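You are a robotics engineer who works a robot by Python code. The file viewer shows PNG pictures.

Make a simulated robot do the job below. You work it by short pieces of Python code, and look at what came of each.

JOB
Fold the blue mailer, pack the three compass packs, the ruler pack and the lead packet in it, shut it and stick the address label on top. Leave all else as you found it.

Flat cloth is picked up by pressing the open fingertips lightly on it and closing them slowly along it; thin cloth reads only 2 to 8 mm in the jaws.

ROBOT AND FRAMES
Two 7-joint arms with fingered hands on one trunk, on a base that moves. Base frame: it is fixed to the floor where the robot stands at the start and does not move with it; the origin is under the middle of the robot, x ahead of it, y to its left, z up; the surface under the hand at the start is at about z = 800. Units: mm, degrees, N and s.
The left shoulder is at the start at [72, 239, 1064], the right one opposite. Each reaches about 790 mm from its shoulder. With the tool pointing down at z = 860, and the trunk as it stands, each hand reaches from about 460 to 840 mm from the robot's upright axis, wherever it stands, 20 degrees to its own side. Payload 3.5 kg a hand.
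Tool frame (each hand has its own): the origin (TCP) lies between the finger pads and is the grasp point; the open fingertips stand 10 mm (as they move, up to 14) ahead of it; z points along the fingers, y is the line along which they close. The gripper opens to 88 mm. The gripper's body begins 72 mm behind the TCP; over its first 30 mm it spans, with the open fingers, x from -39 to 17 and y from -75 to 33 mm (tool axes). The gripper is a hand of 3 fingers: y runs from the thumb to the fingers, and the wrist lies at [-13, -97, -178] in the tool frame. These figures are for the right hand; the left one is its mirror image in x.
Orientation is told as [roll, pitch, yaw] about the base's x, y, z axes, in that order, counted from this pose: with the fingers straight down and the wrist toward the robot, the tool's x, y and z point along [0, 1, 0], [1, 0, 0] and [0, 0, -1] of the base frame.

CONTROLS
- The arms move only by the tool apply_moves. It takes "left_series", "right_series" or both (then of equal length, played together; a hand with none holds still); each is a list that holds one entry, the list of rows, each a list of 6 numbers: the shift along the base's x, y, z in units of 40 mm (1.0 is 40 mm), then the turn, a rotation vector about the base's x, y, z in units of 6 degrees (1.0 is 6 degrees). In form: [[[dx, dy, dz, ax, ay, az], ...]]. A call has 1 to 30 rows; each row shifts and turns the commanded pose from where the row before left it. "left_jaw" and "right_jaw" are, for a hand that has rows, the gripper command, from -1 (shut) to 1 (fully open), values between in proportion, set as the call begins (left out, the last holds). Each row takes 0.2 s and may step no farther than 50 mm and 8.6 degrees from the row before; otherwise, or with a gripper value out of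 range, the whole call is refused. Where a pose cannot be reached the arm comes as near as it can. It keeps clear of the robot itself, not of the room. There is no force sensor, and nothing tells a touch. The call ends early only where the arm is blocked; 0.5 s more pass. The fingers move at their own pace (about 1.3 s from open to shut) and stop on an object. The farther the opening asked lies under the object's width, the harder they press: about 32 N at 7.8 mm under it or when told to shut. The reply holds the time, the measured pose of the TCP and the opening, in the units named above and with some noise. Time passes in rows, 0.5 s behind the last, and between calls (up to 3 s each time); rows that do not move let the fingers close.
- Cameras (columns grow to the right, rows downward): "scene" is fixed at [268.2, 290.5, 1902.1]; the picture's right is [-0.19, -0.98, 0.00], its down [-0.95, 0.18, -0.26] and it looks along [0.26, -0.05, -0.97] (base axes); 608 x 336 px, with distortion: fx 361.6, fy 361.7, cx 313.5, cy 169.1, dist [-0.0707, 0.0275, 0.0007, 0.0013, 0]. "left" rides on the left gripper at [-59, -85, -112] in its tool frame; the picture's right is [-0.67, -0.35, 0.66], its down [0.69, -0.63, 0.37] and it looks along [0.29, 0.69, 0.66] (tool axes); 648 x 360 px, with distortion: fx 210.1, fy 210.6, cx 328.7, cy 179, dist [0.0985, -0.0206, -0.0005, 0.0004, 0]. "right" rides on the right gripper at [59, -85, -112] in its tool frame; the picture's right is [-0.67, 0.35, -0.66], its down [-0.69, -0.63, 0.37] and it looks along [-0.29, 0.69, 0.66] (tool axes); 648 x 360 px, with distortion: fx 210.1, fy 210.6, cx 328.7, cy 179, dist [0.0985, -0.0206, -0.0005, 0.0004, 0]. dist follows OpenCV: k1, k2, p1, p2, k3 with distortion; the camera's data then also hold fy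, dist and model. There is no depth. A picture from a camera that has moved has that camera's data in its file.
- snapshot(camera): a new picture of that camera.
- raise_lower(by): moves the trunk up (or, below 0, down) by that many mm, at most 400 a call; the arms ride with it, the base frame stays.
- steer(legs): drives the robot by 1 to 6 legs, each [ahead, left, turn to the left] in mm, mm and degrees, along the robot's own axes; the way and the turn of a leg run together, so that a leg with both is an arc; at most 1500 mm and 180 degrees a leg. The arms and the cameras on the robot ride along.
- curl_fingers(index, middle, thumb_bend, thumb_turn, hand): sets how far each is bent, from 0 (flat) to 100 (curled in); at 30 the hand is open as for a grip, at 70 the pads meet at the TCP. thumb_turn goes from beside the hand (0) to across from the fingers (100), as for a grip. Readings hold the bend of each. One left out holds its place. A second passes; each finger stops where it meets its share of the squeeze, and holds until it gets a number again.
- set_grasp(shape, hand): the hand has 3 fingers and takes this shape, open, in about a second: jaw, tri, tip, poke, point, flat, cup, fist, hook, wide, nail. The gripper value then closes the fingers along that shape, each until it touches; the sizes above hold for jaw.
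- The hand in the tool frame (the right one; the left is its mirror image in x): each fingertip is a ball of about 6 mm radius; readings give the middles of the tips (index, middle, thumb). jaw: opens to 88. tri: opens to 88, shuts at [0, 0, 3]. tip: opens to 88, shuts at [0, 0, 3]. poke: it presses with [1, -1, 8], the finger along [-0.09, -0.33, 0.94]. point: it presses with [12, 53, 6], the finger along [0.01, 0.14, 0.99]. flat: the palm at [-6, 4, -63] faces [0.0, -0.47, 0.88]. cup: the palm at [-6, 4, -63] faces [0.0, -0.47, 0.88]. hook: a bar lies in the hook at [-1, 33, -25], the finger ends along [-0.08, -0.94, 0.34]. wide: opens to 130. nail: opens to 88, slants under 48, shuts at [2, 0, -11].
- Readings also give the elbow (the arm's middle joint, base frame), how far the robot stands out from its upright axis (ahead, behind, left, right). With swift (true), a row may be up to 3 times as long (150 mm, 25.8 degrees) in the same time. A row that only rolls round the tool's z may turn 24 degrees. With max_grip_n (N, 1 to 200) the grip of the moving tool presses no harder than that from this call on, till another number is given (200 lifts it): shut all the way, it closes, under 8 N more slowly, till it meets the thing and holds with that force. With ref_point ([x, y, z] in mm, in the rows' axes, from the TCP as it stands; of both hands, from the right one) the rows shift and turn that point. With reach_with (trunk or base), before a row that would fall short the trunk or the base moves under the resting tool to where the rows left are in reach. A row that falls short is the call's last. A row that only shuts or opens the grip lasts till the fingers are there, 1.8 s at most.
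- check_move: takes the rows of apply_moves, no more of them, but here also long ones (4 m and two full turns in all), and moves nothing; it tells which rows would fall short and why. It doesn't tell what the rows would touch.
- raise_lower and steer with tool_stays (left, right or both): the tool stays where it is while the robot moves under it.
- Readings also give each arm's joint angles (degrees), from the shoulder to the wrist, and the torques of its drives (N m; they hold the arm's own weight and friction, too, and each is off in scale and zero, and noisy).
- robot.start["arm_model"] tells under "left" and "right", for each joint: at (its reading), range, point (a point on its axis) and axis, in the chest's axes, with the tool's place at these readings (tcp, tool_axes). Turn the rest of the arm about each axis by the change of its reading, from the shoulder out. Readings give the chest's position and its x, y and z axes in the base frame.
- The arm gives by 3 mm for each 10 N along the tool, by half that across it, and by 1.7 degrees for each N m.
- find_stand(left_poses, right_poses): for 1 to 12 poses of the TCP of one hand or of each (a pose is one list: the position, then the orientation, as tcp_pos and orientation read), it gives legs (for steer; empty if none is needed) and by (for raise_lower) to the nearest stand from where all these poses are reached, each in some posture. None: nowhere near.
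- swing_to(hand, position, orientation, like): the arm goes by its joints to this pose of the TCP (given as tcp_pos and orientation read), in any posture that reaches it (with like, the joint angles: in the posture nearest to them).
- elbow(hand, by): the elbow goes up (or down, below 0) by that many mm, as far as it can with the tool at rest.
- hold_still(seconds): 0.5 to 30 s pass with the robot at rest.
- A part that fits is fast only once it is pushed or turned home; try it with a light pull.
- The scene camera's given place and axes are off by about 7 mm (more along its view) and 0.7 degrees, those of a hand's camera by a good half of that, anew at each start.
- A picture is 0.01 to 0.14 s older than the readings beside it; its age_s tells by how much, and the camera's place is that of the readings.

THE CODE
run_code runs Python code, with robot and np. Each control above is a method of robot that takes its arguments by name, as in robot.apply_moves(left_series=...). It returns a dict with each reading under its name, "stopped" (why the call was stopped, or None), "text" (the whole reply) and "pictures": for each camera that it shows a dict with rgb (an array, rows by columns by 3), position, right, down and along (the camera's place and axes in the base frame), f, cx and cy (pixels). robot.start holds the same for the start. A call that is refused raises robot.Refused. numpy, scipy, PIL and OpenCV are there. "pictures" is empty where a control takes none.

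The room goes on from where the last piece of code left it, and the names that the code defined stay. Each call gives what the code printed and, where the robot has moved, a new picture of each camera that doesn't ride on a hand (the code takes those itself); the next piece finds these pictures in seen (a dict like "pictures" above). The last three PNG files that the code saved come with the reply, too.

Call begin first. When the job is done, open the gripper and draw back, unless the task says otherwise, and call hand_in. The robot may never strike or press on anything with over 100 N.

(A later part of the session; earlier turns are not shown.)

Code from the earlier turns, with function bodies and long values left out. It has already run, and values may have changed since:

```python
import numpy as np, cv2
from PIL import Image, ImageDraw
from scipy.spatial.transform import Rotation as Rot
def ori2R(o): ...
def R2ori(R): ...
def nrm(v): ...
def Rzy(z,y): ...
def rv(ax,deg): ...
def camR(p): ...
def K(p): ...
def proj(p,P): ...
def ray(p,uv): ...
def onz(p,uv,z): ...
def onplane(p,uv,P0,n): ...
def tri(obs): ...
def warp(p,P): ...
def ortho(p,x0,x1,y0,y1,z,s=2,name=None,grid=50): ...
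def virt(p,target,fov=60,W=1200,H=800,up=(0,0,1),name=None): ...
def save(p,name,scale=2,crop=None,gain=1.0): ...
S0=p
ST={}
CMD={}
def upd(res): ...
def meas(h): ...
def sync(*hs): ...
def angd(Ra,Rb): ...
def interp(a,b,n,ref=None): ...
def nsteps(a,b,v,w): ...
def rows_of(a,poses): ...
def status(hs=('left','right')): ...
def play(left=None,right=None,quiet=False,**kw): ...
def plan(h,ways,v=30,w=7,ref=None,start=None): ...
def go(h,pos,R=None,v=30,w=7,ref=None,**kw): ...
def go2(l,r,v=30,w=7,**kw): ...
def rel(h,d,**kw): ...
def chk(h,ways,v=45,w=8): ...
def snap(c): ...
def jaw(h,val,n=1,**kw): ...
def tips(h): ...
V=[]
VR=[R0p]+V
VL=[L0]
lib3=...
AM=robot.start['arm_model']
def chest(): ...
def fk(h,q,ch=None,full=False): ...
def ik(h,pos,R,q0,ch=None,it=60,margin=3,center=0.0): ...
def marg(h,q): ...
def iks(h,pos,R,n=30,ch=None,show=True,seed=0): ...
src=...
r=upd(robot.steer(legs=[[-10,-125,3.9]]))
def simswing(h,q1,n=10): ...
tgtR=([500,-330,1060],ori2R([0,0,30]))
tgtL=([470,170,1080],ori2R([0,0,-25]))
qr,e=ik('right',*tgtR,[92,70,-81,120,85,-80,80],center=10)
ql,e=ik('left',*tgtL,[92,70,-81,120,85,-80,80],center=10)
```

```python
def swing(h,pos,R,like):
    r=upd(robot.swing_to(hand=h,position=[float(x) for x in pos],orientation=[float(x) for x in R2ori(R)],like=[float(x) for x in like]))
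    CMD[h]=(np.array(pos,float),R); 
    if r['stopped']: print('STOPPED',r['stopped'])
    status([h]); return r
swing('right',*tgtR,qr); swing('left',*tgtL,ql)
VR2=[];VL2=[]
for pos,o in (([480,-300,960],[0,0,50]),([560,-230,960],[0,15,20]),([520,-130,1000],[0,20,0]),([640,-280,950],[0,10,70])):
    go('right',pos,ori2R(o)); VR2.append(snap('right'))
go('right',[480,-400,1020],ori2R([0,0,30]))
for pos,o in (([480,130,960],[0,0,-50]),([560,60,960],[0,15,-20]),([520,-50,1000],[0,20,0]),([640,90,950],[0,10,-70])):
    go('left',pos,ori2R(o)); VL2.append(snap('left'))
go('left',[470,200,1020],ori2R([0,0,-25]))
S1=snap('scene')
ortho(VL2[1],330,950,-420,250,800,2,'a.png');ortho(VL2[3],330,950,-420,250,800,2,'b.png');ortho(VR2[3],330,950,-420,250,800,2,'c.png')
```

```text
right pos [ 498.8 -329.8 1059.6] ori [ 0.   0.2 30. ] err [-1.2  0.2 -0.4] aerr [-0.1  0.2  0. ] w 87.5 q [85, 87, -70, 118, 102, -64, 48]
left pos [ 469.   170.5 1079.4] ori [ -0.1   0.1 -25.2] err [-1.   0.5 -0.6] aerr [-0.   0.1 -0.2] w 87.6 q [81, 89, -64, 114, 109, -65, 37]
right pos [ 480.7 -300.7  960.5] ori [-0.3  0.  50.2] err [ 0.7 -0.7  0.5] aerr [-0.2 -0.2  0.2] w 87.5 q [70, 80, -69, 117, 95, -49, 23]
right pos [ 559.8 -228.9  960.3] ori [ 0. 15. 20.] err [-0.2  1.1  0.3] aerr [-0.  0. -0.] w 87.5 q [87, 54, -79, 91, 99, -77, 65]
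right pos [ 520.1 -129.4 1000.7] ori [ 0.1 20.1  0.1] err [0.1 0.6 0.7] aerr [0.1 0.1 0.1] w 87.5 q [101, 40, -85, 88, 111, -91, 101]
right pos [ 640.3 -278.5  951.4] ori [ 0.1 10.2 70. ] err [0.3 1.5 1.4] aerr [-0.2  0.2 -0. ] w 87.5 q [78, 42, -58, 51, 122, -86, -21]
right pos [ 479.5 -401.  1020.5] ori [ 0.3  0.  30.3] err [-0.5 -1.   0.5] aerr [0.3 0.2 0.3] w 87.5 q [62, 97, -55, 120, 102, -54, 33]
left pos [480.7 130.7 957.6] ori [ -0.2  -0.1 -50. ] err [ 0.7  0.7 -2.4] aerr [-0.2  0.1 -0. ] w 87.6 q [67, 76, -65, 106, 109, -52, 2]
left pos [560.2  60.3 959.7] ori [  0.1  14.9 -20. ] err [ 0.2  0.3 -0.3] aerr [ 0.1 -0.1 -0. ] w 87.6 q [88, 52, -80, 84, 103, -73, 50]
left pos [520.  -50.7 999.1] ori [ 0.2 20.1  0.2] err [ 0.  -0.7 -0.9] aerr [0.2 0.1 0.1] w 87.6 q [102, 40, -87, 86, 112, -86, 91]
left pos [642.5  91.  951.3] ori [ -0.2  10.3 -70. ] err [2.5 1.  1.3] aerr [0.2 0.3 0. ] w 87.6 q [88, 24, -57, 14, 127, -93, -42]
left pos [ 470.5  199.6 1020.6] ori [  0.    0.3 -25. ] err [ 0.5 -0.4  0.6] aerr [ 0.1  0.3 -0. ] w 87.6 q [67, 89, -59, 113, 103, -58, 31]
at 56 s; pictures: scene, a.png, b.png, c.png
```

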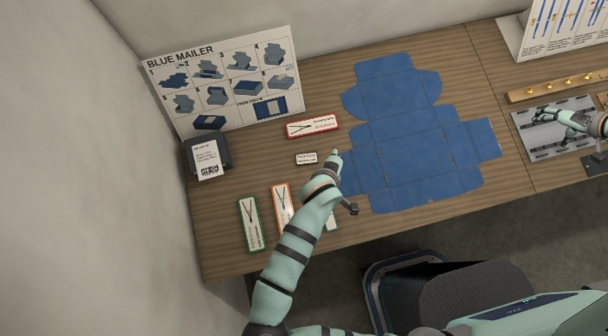

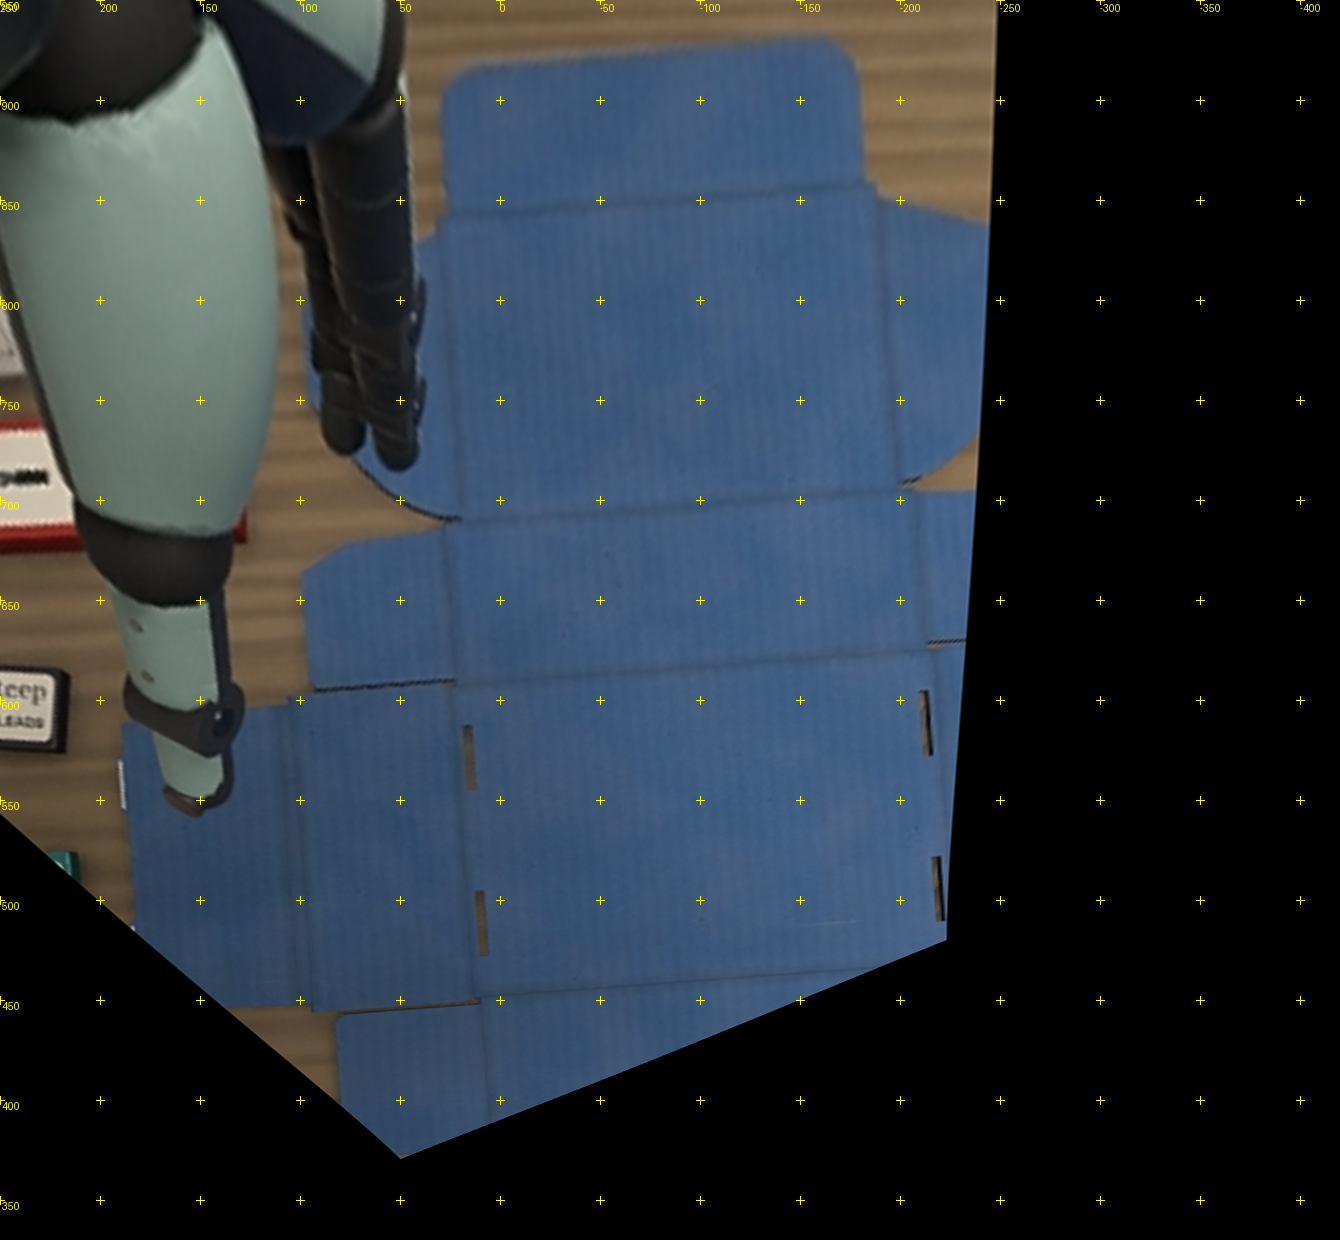

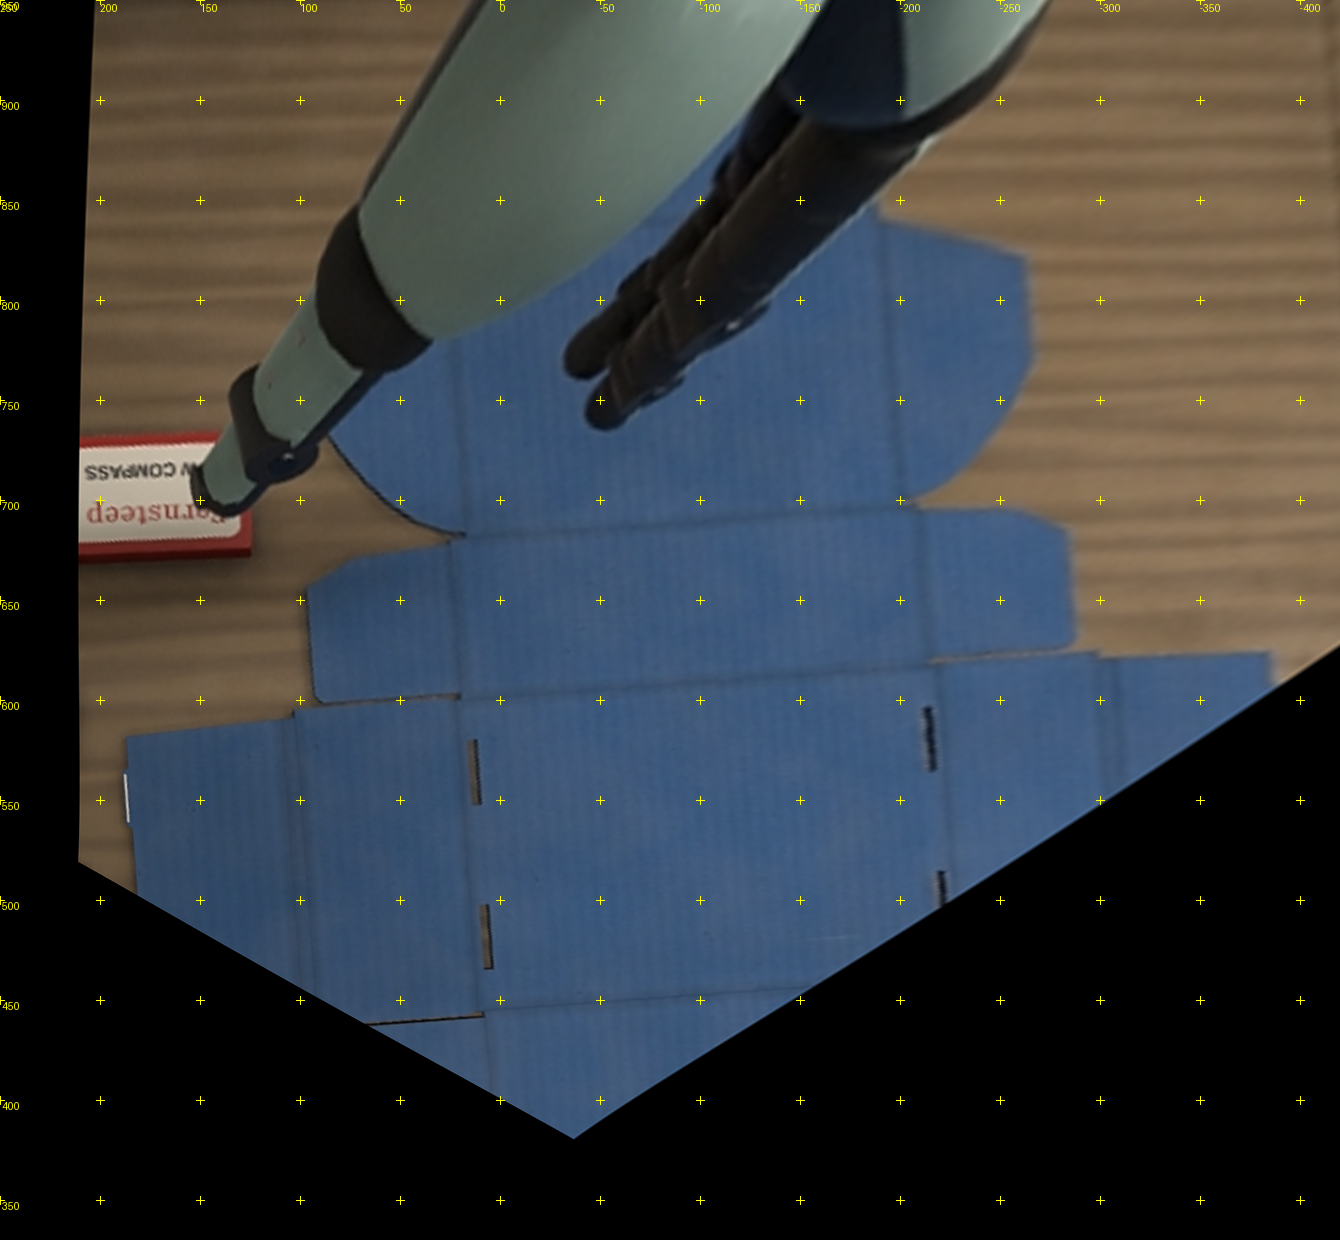

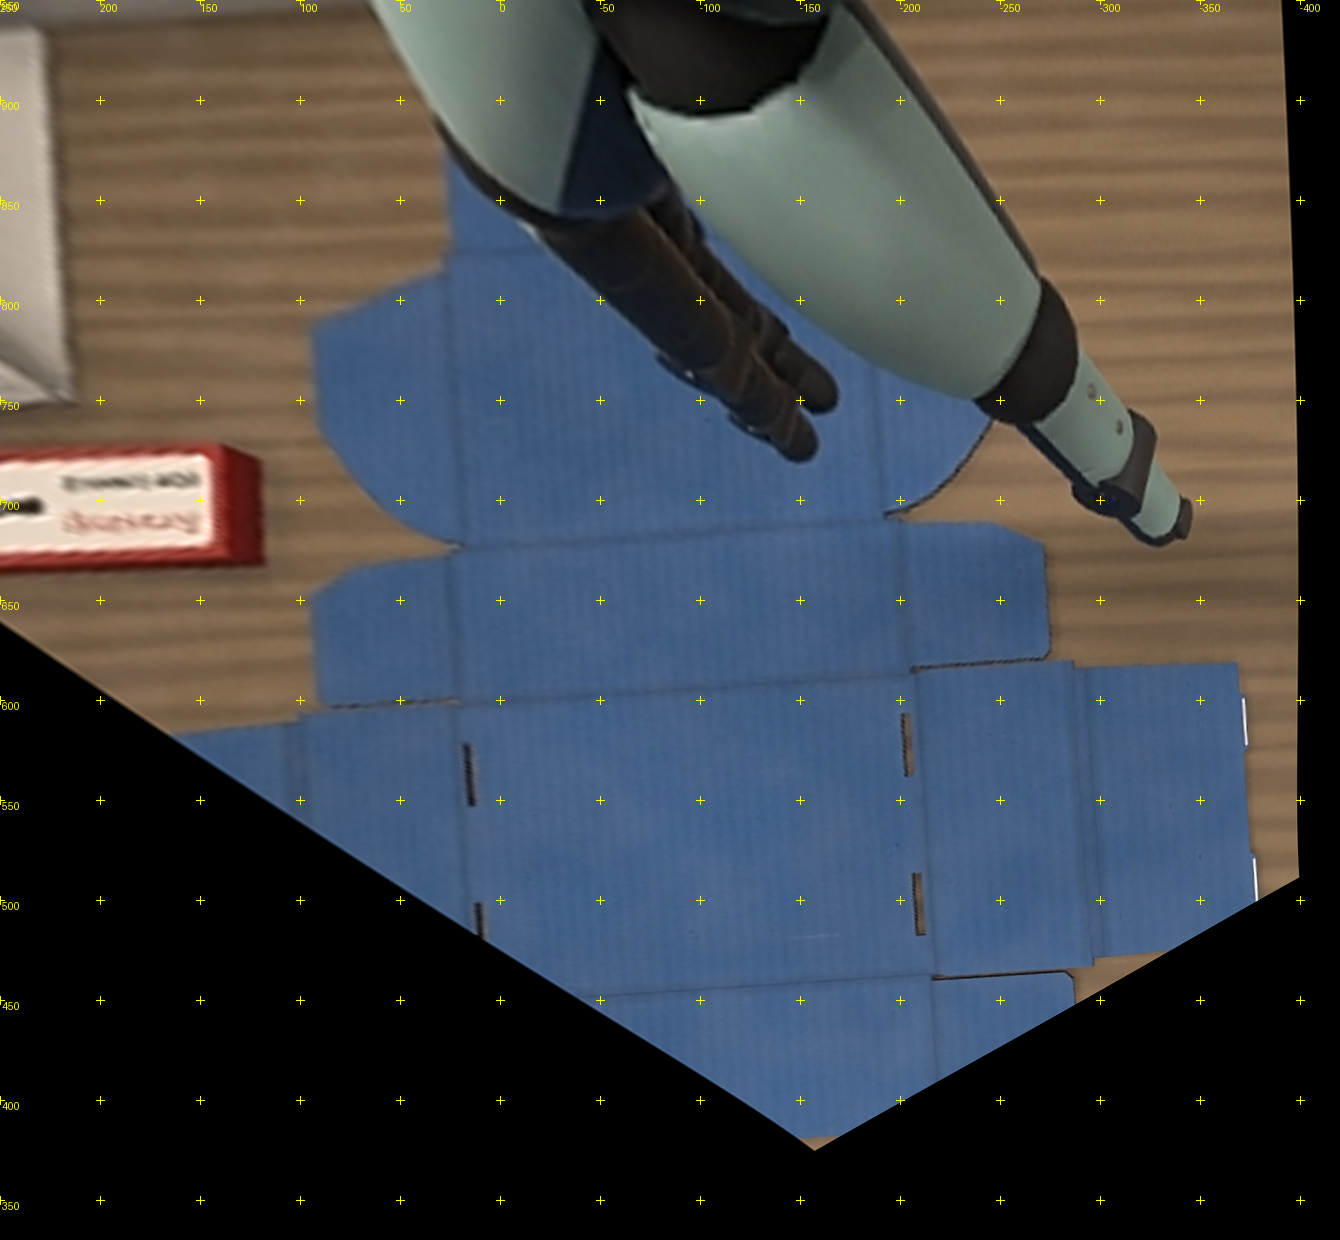

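```python
from scipy.optimize import least_squares
def o0xy(u,v): return (950-v/2,250-u/2)
LM=np.array([o0xy(*uv) for uv in [(462,776),(473,936),(905,745),(916,906),(127,741),(146,1018),(290,716),(335,1025),(339,1138),(710,1135),(303,597),(306,330),(440,265),(452,545),(855,232),(885,515),(1078,1088),(1255,942),(1070,975),(1045,545),(1000,275),(1050,655),(1240,662),(450,125),(825,95)]])
ALL=[('right',q) for q in VR+VR2]+[('left',q) for q in VL[:2]+VL[4:]+VL2]+[('scene',S0),('scene',S1)]
CAL={c:np.zeros(6) for c in('left','right','scene')}
def cal(c,p,x=None):
    x=CAL[c] if x is None else x
    M=camR(p); q=dict(p); q['position']=p['position']+M.T@x[:3]; M2=Rot.from_rotvec(np.radians(x[3:])).as_matrix()@M
    q['right'],q['down'],q['along']=M2; return q
def feat(im):
    im=im.astype(np.float32); return (im[...,2]-im[...,0])/(im.sum(-1)+30)
def patch(p,xy,half,z,s=2):
    g=(np.arange(-half*s,half*s+1))/s; X,Y=np.meshgrid(xy[0]-g,xy[1]-g,indexing='ij')
    return warp(p,np.stack([X,Y,np.full_like(X,z)],-1))
def match(ZB,LMs,refs,search):
    obs=[]
    for j,xy in enumerate(LMs):
        T=feat(patch(cal('right',refs[j]),xy,18,ZB))
        for i,(c,p) in enumerate(ALL):
            pc=cal(c,p); im=patch(pc,xy,18+search,ZB)
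            if (im.sum(-1)==0).mean()>0.0: continue
            d=nrm(np.r_[xy,ZB]-pc['position'])
            if -d[2]<0.42: continue
            m=cv2.matchTemplate(feat(im),T,cv2.TM_CCOEFF_NORMED); _,mx,_,loc=cv2.minMaxLoc(m)
            if mx<0.88 or min(loc)==0 or max(loc)==m.shape[0]-1: continue
            xy2=np.array([xy[0]-(loc[1]/2-search),xy[1]-(loc[0]/2-search),ZB]); obs.append((i,j,proj(pc,xy2)))
    return obs
refs=[V[0]]*len(LM)
for j in (15,18,19): refs[j]=V[1]
for j in (16,17,18,19,20,21,22): refs[j]=V[2]
ZB=801.; LMs=LM.copy()
for it,search in enumerate((22,8,5)):
    obs=match(ZB,LMs,refs,search)
    def resid(x):
        C={'left':x[0:6],'right':x[6:12],'scene':x[12:18]}; z=x[18]; P=x[19:].reshape(-1,2)
        pcs=[cal(c,p,C[c]) for c,p in ALL]
        r=[proj(pcs[i],np.r_[P[j],z])-uv for i,j,uv in obs]
        pr=np.r_[x[0:3]/4,x[3:6]/.4,x[6:9]/4,x[9:12]/.4,x[12:15]/7,x[15:18]/.7]
        return np.nan_to_num(np.r_[np.ravel(r)/0.6,pr,(P-LMs).ravel()/100])
    x0=np.r_[CAL['left'],CAL['right'],CAL['scene'],ZB,LMs.ravel()]
    sol=least_squares(resid,x0,loss='soft_l1'); x=sol.x
    CAL={'left':x[0:6],'right':x[6:12],'scene':x[12:18]}; ZB=x[18]; LMs=x[19:].reshape(-1,2)
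    rr=resid(x)[:2*len(obs)]*0.6
    print(len(obs),'rms',np.sqrt(np.mean(rr**2)),np.median(np.abs(rr)),'Z',ZB,{k:np.round(v,2).tolist() for k,v in CAL.items()})
print([sum(1 for o in obs if o[0]==i) for i in range(len(ALL))])
```

```text
226 rms 0.777788722023874 0.21696186433855758 Z 801.7832178511584 {'left': [1.69, 4.72, -2.91, 0.17, -0.11, -0.33], 'right': [4.54, 1.91, -8.26, -0.23, 0.06, -0.14], 'scene': [-0.38, 1.69, -27.75, 0.44, 0.15, 0.13]}
236 rms 0.4852228951385872 0.22167813406261416 Z 801.7048762504747 {'left': [2.17, 4.73, -2.74, 0.17, -0.08, -0.34], 'right': [4.64, 2.0, -8.14, -0.23, 0.08, -0.13], 'scene': [-0.12, 2.13, -27.32, 0.42, 0.15, 0.12]}
238 rms 0.4865536008076528 0.2207445288611396 Z 801.6721038755163 {'left': [2.17, 4.93, -2.56, 0.14, -0.08, -0.32], 'right': [4.61, 1.83, -7.92, -0.21, 0.09, -0.14], 'scene': [-0.6, 1.87, -27.4, 0.43, 0.14, 0.11]}
[15, 15, 12, 11, 10, 9, 12, 13, 14, 12, 1, 11, 6, 7, 11, 11, 14, 11, 21, 22]
at 56 s; pictures: none, as the robot has not moved
```

```python
def snap(c):
    res=robot.snapshot(camera=c); return cal(c,res['pictures'][c])
sl=LMs[:4]; print(sl)
d=(sl[0]+sl[1])-(sl[2]+sl[3]); yaw0=np.degrees(np.arctan2(-d[0],d[1])); print(yaw0)
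BOX={'c':np.r_[sl.mean(0),800.],'yaw':yaw0}
def BR(): return rv([0,0,1],BOX['yaw'])
def B(*p):
    p=np.array(p[0] if len(p)==1 else p,float); return BOX['c']+p@BR().T
def toB(P): return (np.array(P,float)-BOX['c'])@BR()
def orthoB(p,x0,x1,y0,y1,z,s=2,name=None,grid=50):
    q=dict(p); q['position']=toB(p['position'])
    for k in('right','down','along'): q[k]=np.array(p[k])@BR()
    return ortho(q,x0,x1,y0,y1,z,s,name,grid)
ims=[]
for c,q in ALL[:-2]:
    qc=cal(c,q); im=np.array(orthoB(qc,-180,400,-300,300,1.7,2.4,grid=0)).astype(np.float32)
    xs=400-np.arange(im.shape[0])/2.4; ys=300-np.arange(im.shape[1])/2.4; X,Y=np.meshgrid(xs,ys,indexing='ij')
    D=toB(qc['position'])-np.stack([X,Y,0*X],-1); dist=np.linalg.norm(D,axis=-1); w=(D[...,2]/dist**3)**2
    uv=proj(qc,B(np.stack([X,Y,0*X+1.7],-1).reshape(-1,3))).reshape(X.shape+(2,))
    u=np.nan_to_num(uv[...,0],nan=-1); v=np.nan_to_num(uv[...,1],nan=-1)
    ok=(u>3)&(u<644)&(v>3)&(v<356)
    if c=='left': ok&=~((u<390)&(v>120))
    else: ok&=~((u>262)&(v>120))
    ims.append((im,w*ok))
M=sum(im*w[...,None] for im,w in ims)/(sum(w for im,w in ims)[...,None]+1e-30)
I=Image.fromarray(np.clip(M*1.3,0,255).astype(np.uint8)); I.save('a.png'); MOS=M; print(BOX)
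```

```text
[[ 563.    22.2]
 [ 482.4   15.7]
 [ 579.5 -204.8]
 [ 496.4 -210.7]]
3.8469560674715346
{'c': array([530.3, -94.4, 800. ]), 'yaw': np.float64(3.8469560674715346)}
at 56 s; pictures: a.png
```

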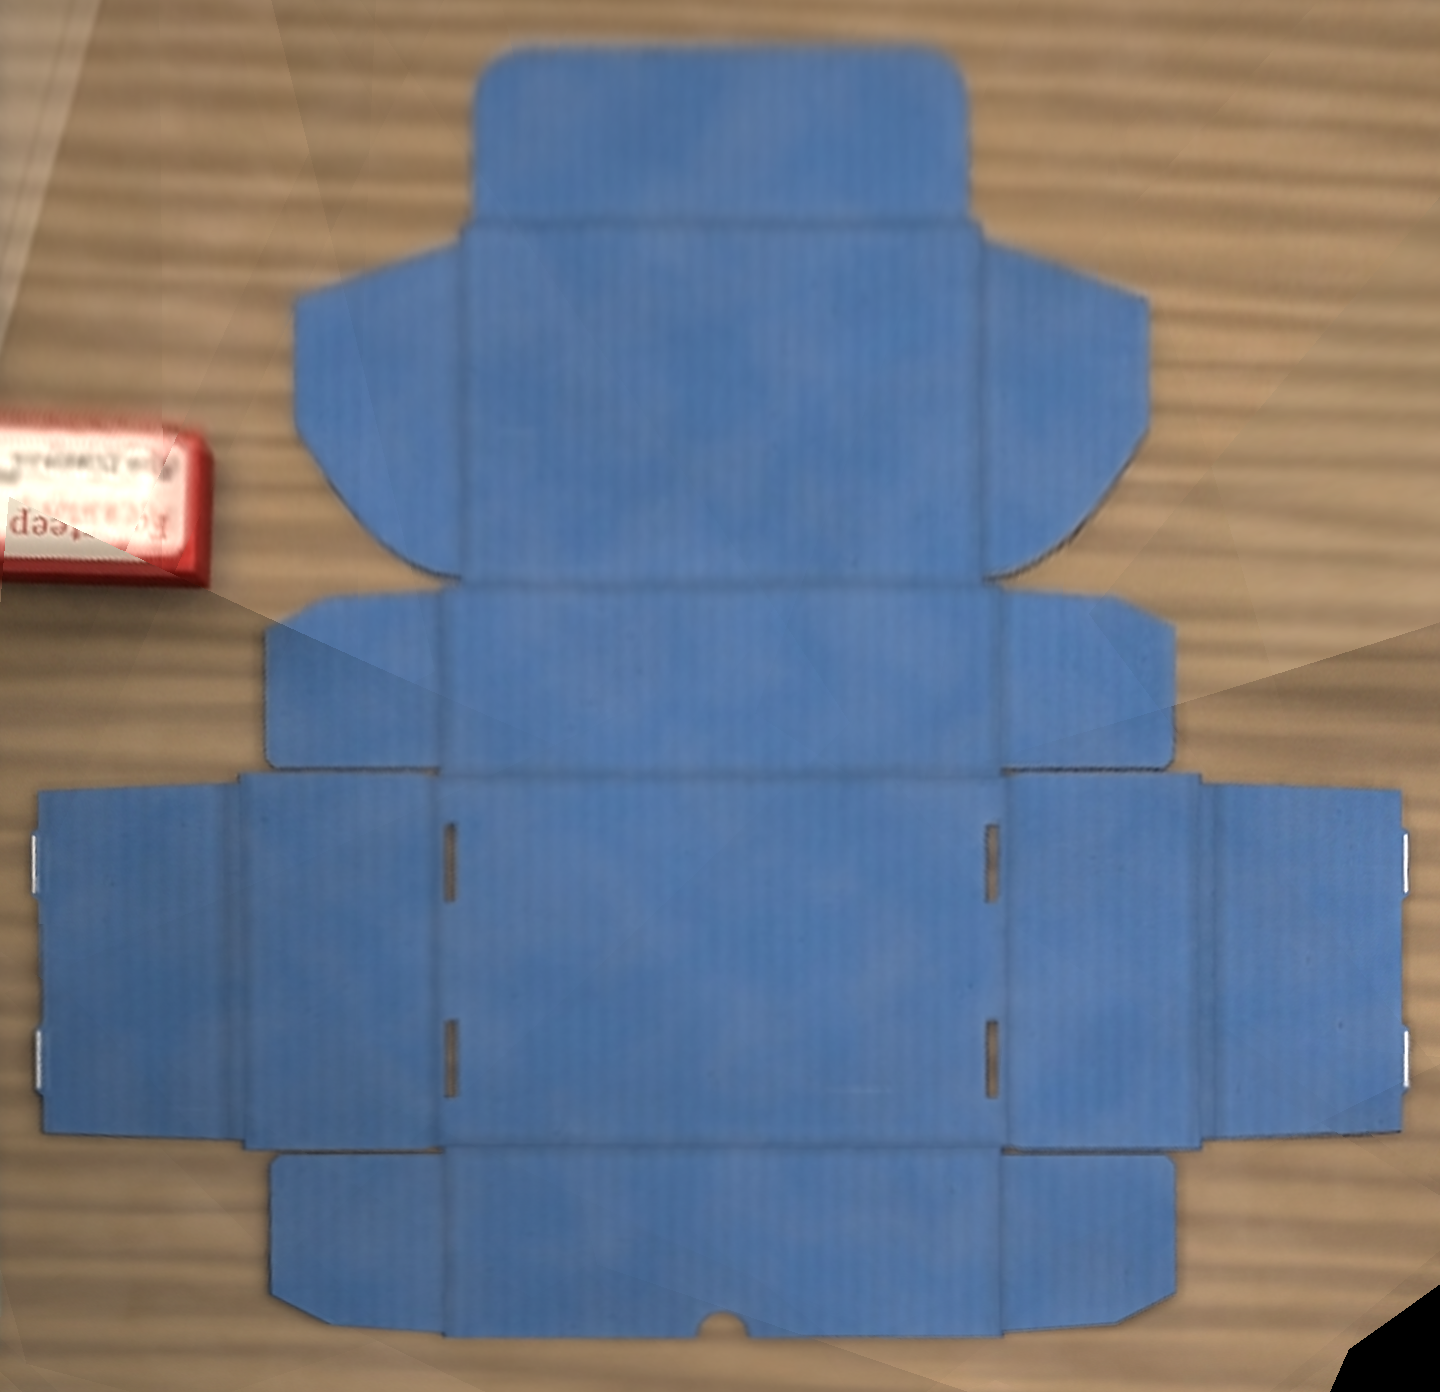

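```python
BOX['c']=B(0,-0.6,0)
r=upd(robot.set_grasp(shape='nail',hand='right')); print(ST['right_bend'],ST['right_fingertips'],ST['right_grip_width'])
go2(([470,30,990],ori2R([0,0,-45])),([500,-130,990],ori2R([0,0,10])))
jaw('right',-0.2,n=4); print(ST['right_bend'],ST['right_fingertips'],ST['right_grip_width'])
a=snap('left'); save(a,'a.png'); b=snap('right'); save(b,'b.png')
virt(a,meas('right')[0]+[0,0,20],fov=45,name='c.png');
```

```text
[31.0, 91.0, 30.0, 97.0] [[-0.6, 47.2, 2.3], [-8.3, -3.0, -36.8], [0.2, -50.5, 1.0]] 86.3
left pos [469.9  29.8 990.8] ori [ -0.1   0.  -44.9] err [-0.1 -0.2  0.8] aerr [-0.1  0.1  0.1] w 87.6 q [74, 65, -63, 115, 94, -63, 37]
right pos [ 499.4 -130.   992. ] ori [-0.3 -0.1 10.2] err [-0.6  0.   2. ] aerr [-0.3 -0.2  0.2] w 86.3 q [86, 44, -72, 111, 82, -98, 111]
right pos [ 499.6 -130.1  991.9] ori [-0.2 -0.1 10.2] err [-0.4 -0.1  1.9] aerr [-0.2 -0.1  0.2] w 34.8 q [86, 44, -72, 111, 81, -98, 111]
[63.0, 93.0, 42.0, 100.0] [[1.2, 22.4, -10.1], [-7.3, -3.3, -40.3], [1.0, -23.3, -11.9]] 34.8
at 62 s; pictures: scene, a.png, b.png, c.png
```

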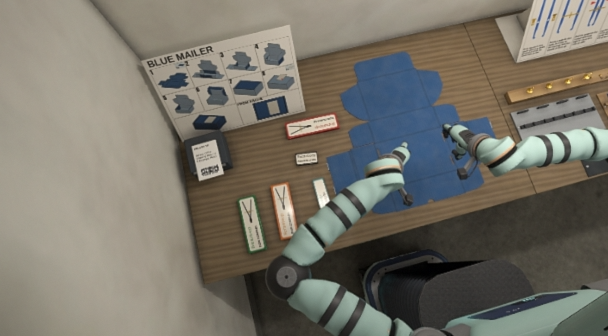

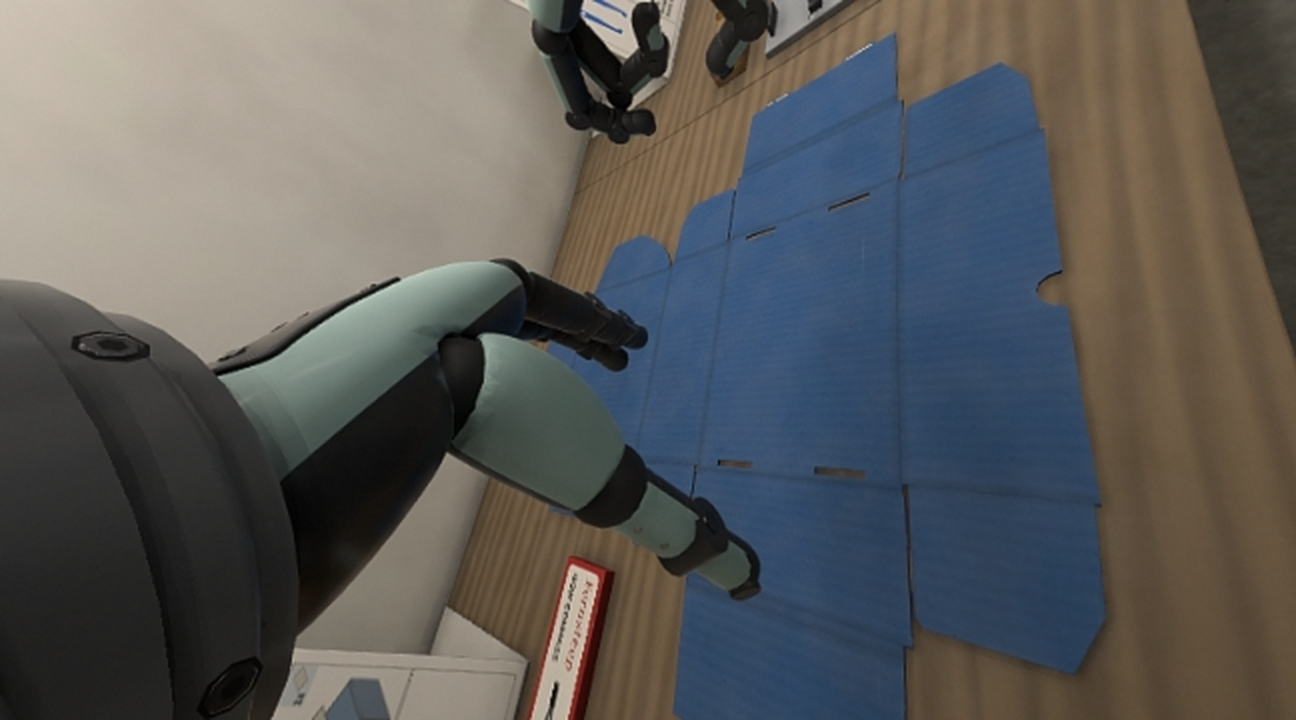

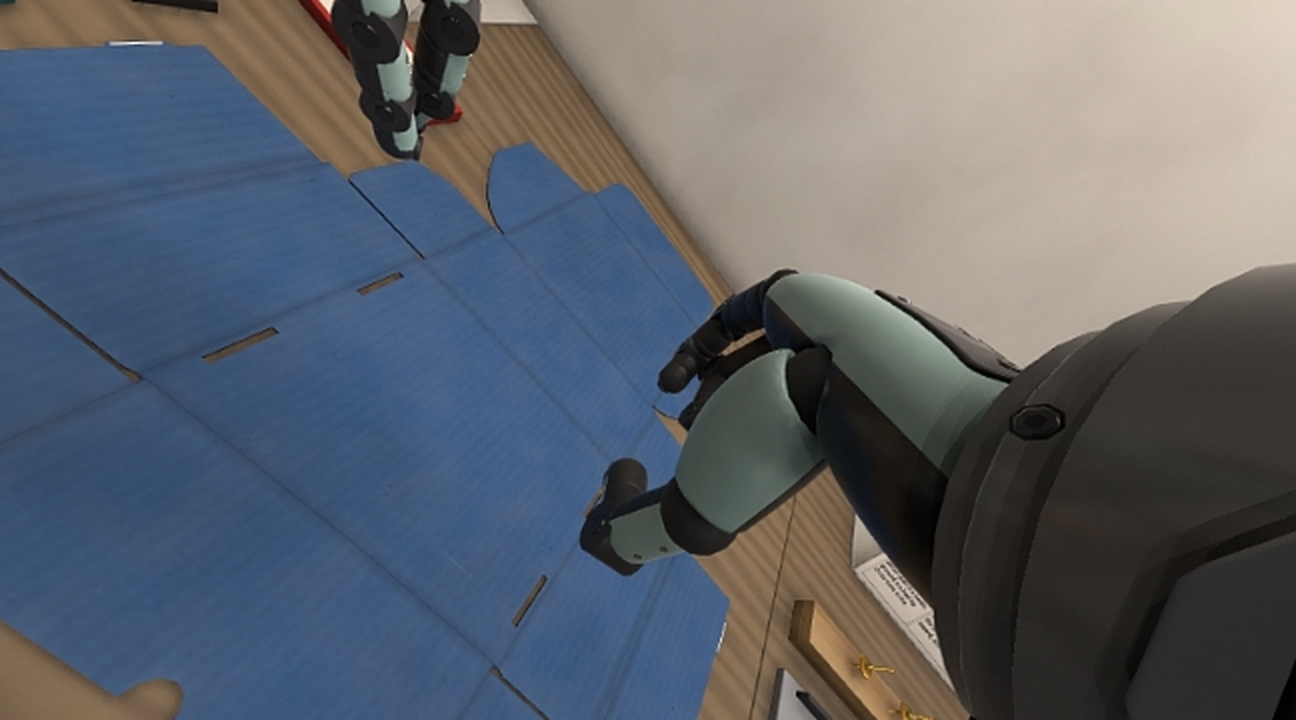

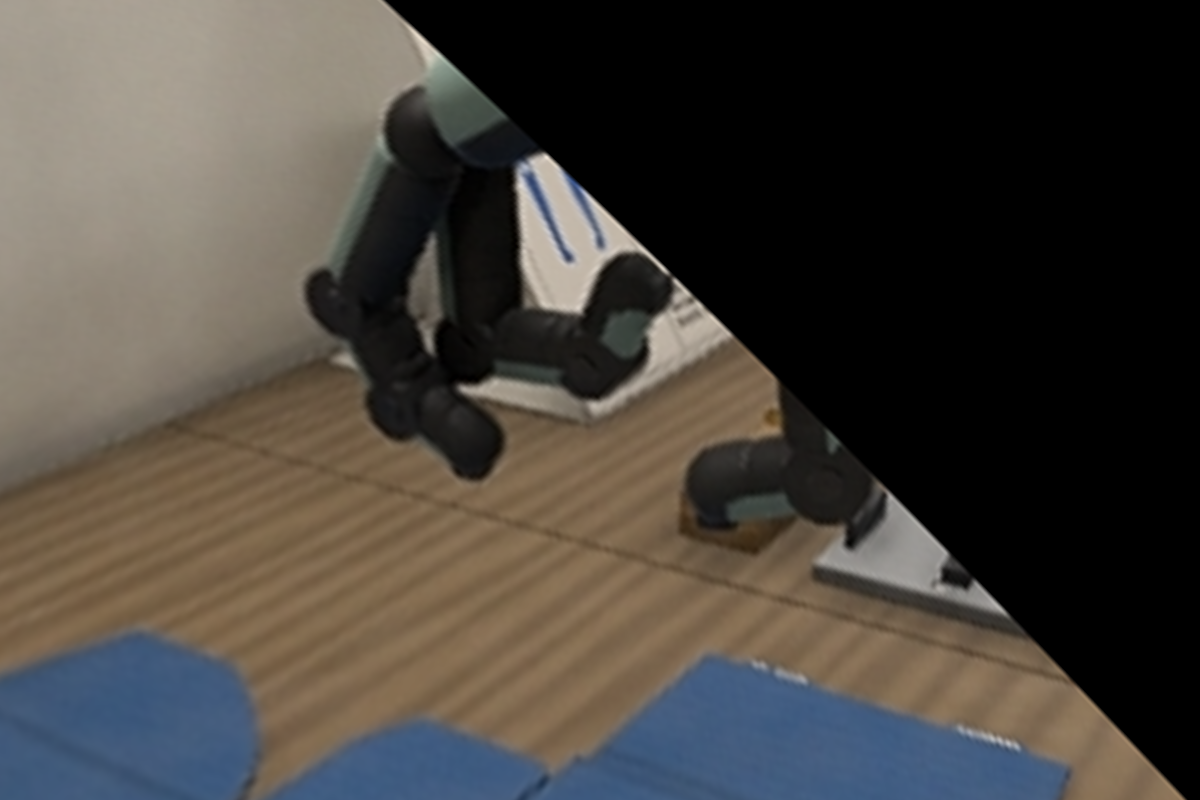

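```python
T=np.array([520,-130,1010.])
go('right',T,ori2R([0,0,15]))
RL=ori2R([-55,0,0])
pl=T+[0,0,25]-RL@np.array([-110,-35,10.])
print(pl)
go('left',pl+[0,60,0],RL); go('left',pl,RL)
def sideview(name,s=6):
    a=snap('left'); P,R=meas('right')
    ys=np.arange(-110*s,110*s)/s; zs=np.arange(-120*s,30*s)/s
    Z,Y=np.meshgrid(zs,-ys,indexing='ij')
    W=P+np.stack([0*Y,Y,Z],-1)@R.T
    im=np.clip(255*(warp(a,W)/255.)**0.6,0,255).astype(np.uint8); I=Image.fromarray(im); d=ImageDraw.Draw(I)
    for y in range(-100,101,20):
        d.text(((110-y)*s,2),str(y),fill=(255,255,0))
        for z in range(-120,30,20):
            u,v=(110-y)*s,(z+120)*s; d.line([u-4,v,u+4,v],fill=(255,255,0)); d.line([u,v-4,u,v+4],fill=(255,255,0)); d.text((2,v),str(z),fill=(255,255,0))
    for t in ST['right_fingertips']:
        u,v=(110-t[1])*s,(t[2]+120)*s; d.ellipse([u-6*s,v-6*s,u+6*s,v+6*s],outline=(255,0,0))
    I.save(name); return a
a=sideview('a.png'); save(a,'b.png')
```

```text
right pos [ 520.9 -130.  1012.5] ori [ 0.2  0.  15. ] err [0.9 0.  2.5] aerr [ 0.2  0.1 -0. ] w 34.8 q [87, 45, -69, 107, 83, -94, 99]
[555.  -58.7 950.6]
left pos [556.    0.8 951.9] ori [-55.3  -0.1   0.1] err [ 1.  -0.5  1.3] aerr [-0.3 -0.1  0.1] w 87.6 q [54, 55, -55, 95, 86, -27, 64]
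left pos [555.4 -59.8 952.4] ori [-55.3  -0.1   0. ] err [ 0.4 -1.1  1.8] aerr [-0.3 -0.1 -0. ] w 87.6 q [56, 46, -54, 95, 70, -32, 81]
at 66 s; pictures: scene, a.png, b.png
```

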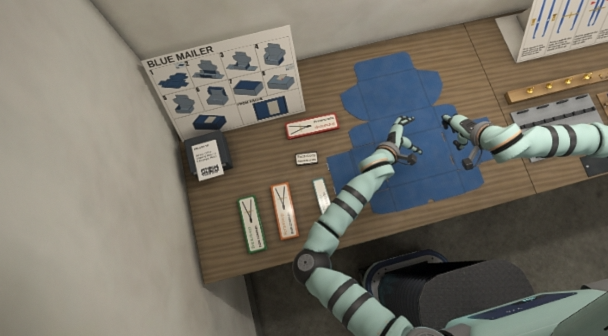

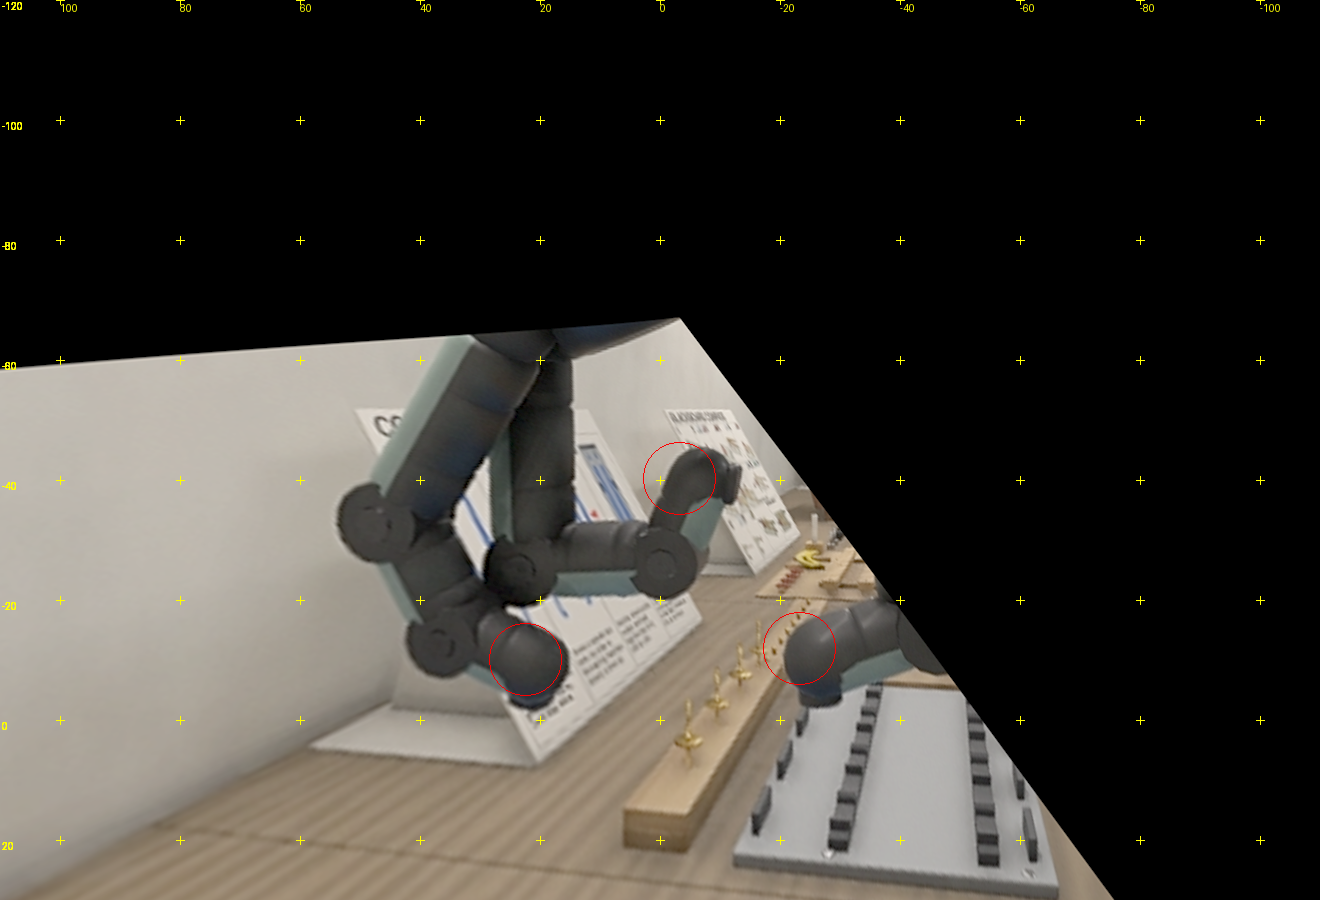

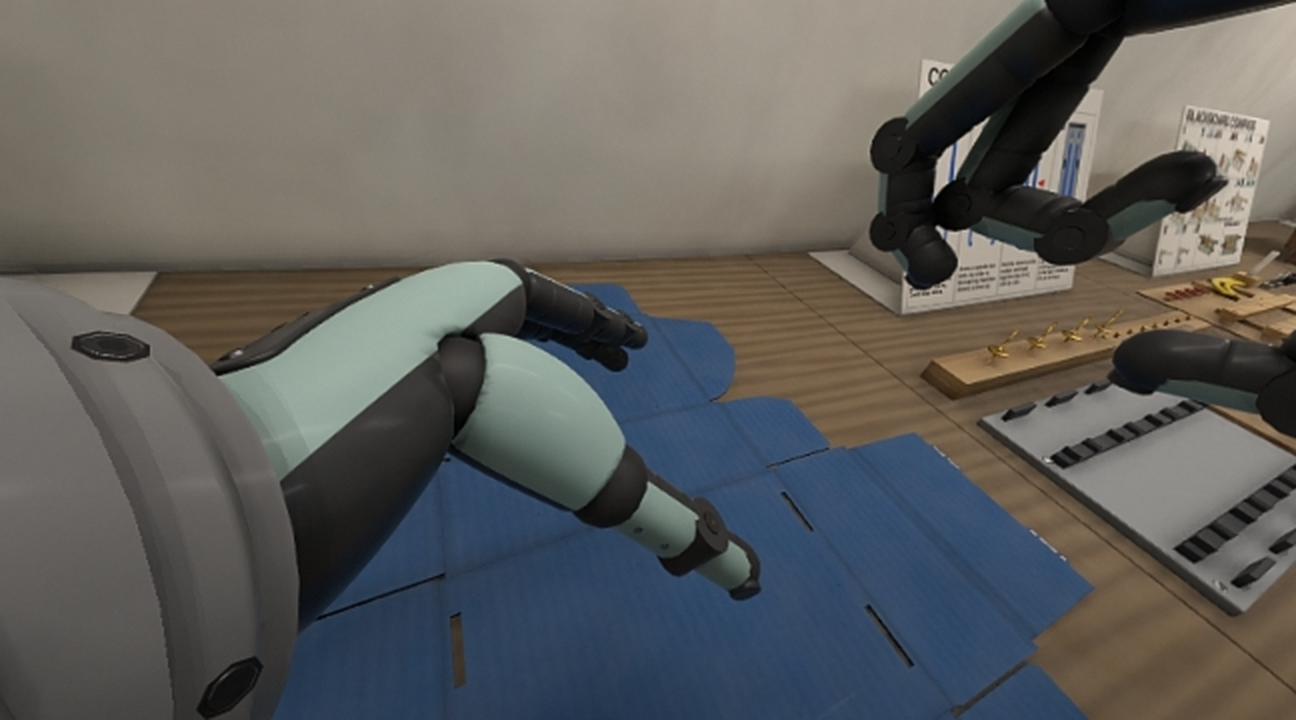

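```python
go('left',pl+[-50,50,45],ori2R([-60,0,0]))
tiles=[]
def rec(tag):
    sideview('t.png',3); tiles.append(Image.open('t.png').copy()); print(tag,ST['right_bend'],ST['right_fingertips'],ST['right_grip_width'])
jaw('right',0.05,n=3,quiet=True); rec('nail46')
jaw('right',-1,n=5,quiet=True); rec('nail0')
upd(robot.set_grasp(shape='jaw',hand='right')); rec('jaw')
jaw('right',-1,n=7,quiet=True); rec('jaw0')
upd(robot.set_grasp(shape='poke',hand='right')); rec('poke')
upd(robot.set_grasp(shape='point',hand='right')); rec('point')
W,H=tiles[0].size; I=Image.new('RGB',(W*2,H*3))
for i,t in enumerate(tiles): I.paste(t,((i%2)*W,(i//2)*H))
I.save('a.png')
import os; os.remove('t.png')
```

```text
left pos [505.   -8.4 996.2] ori [-60.1   0.1   0. ] err [0.  0.3 0.6] aerr [-0.1  0.1  0. ] w 87.6 q [50, 61, -49, 110, 76, -28, 82]
nail46 [55.0, 93.0, 38.0, 100.0] [[0.1, 28.4, -9.8], [-7.3, -3.3, -40.3], [0.8, -28.7, -11.0]] 44.2
nail0 [76.0, 99.0, 55.0, 100.0] [[4.2, 2.0, -11.9], [-7.1, -3.1, -46.9], [2.1, -4.6, -12.1]] 0.1
jaw [32.0, 38.0, 34.0, 98.0] [[5.2, 47.3, 3.5], [-8.7, 40.8, 3.3], [0.7, -47.0, 1.9]] 78.1
jaw0 [56.0, 76.0, 78.0, 100.0] [[4.9, 22.5, 2.7], [-8.4, -7.5, -3.3], [2.1, 21.0, -9.7]] 2.0
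poke [69.0, 90.0, 100.0, 91.0] [[2.2, 2.7, 2.5], [-8.3, -2.9, -35.0], [10.2, 1.9, -30.6]] 0.1
point [29.0, 96.0, 99.0, 61.0] [[12.0, 53.4, -1.2], [-7.6, -7.0, -42.8], [14.9, 28.5, -22.7]] 80.6
at 83 s; pictures: scene, a.png
```

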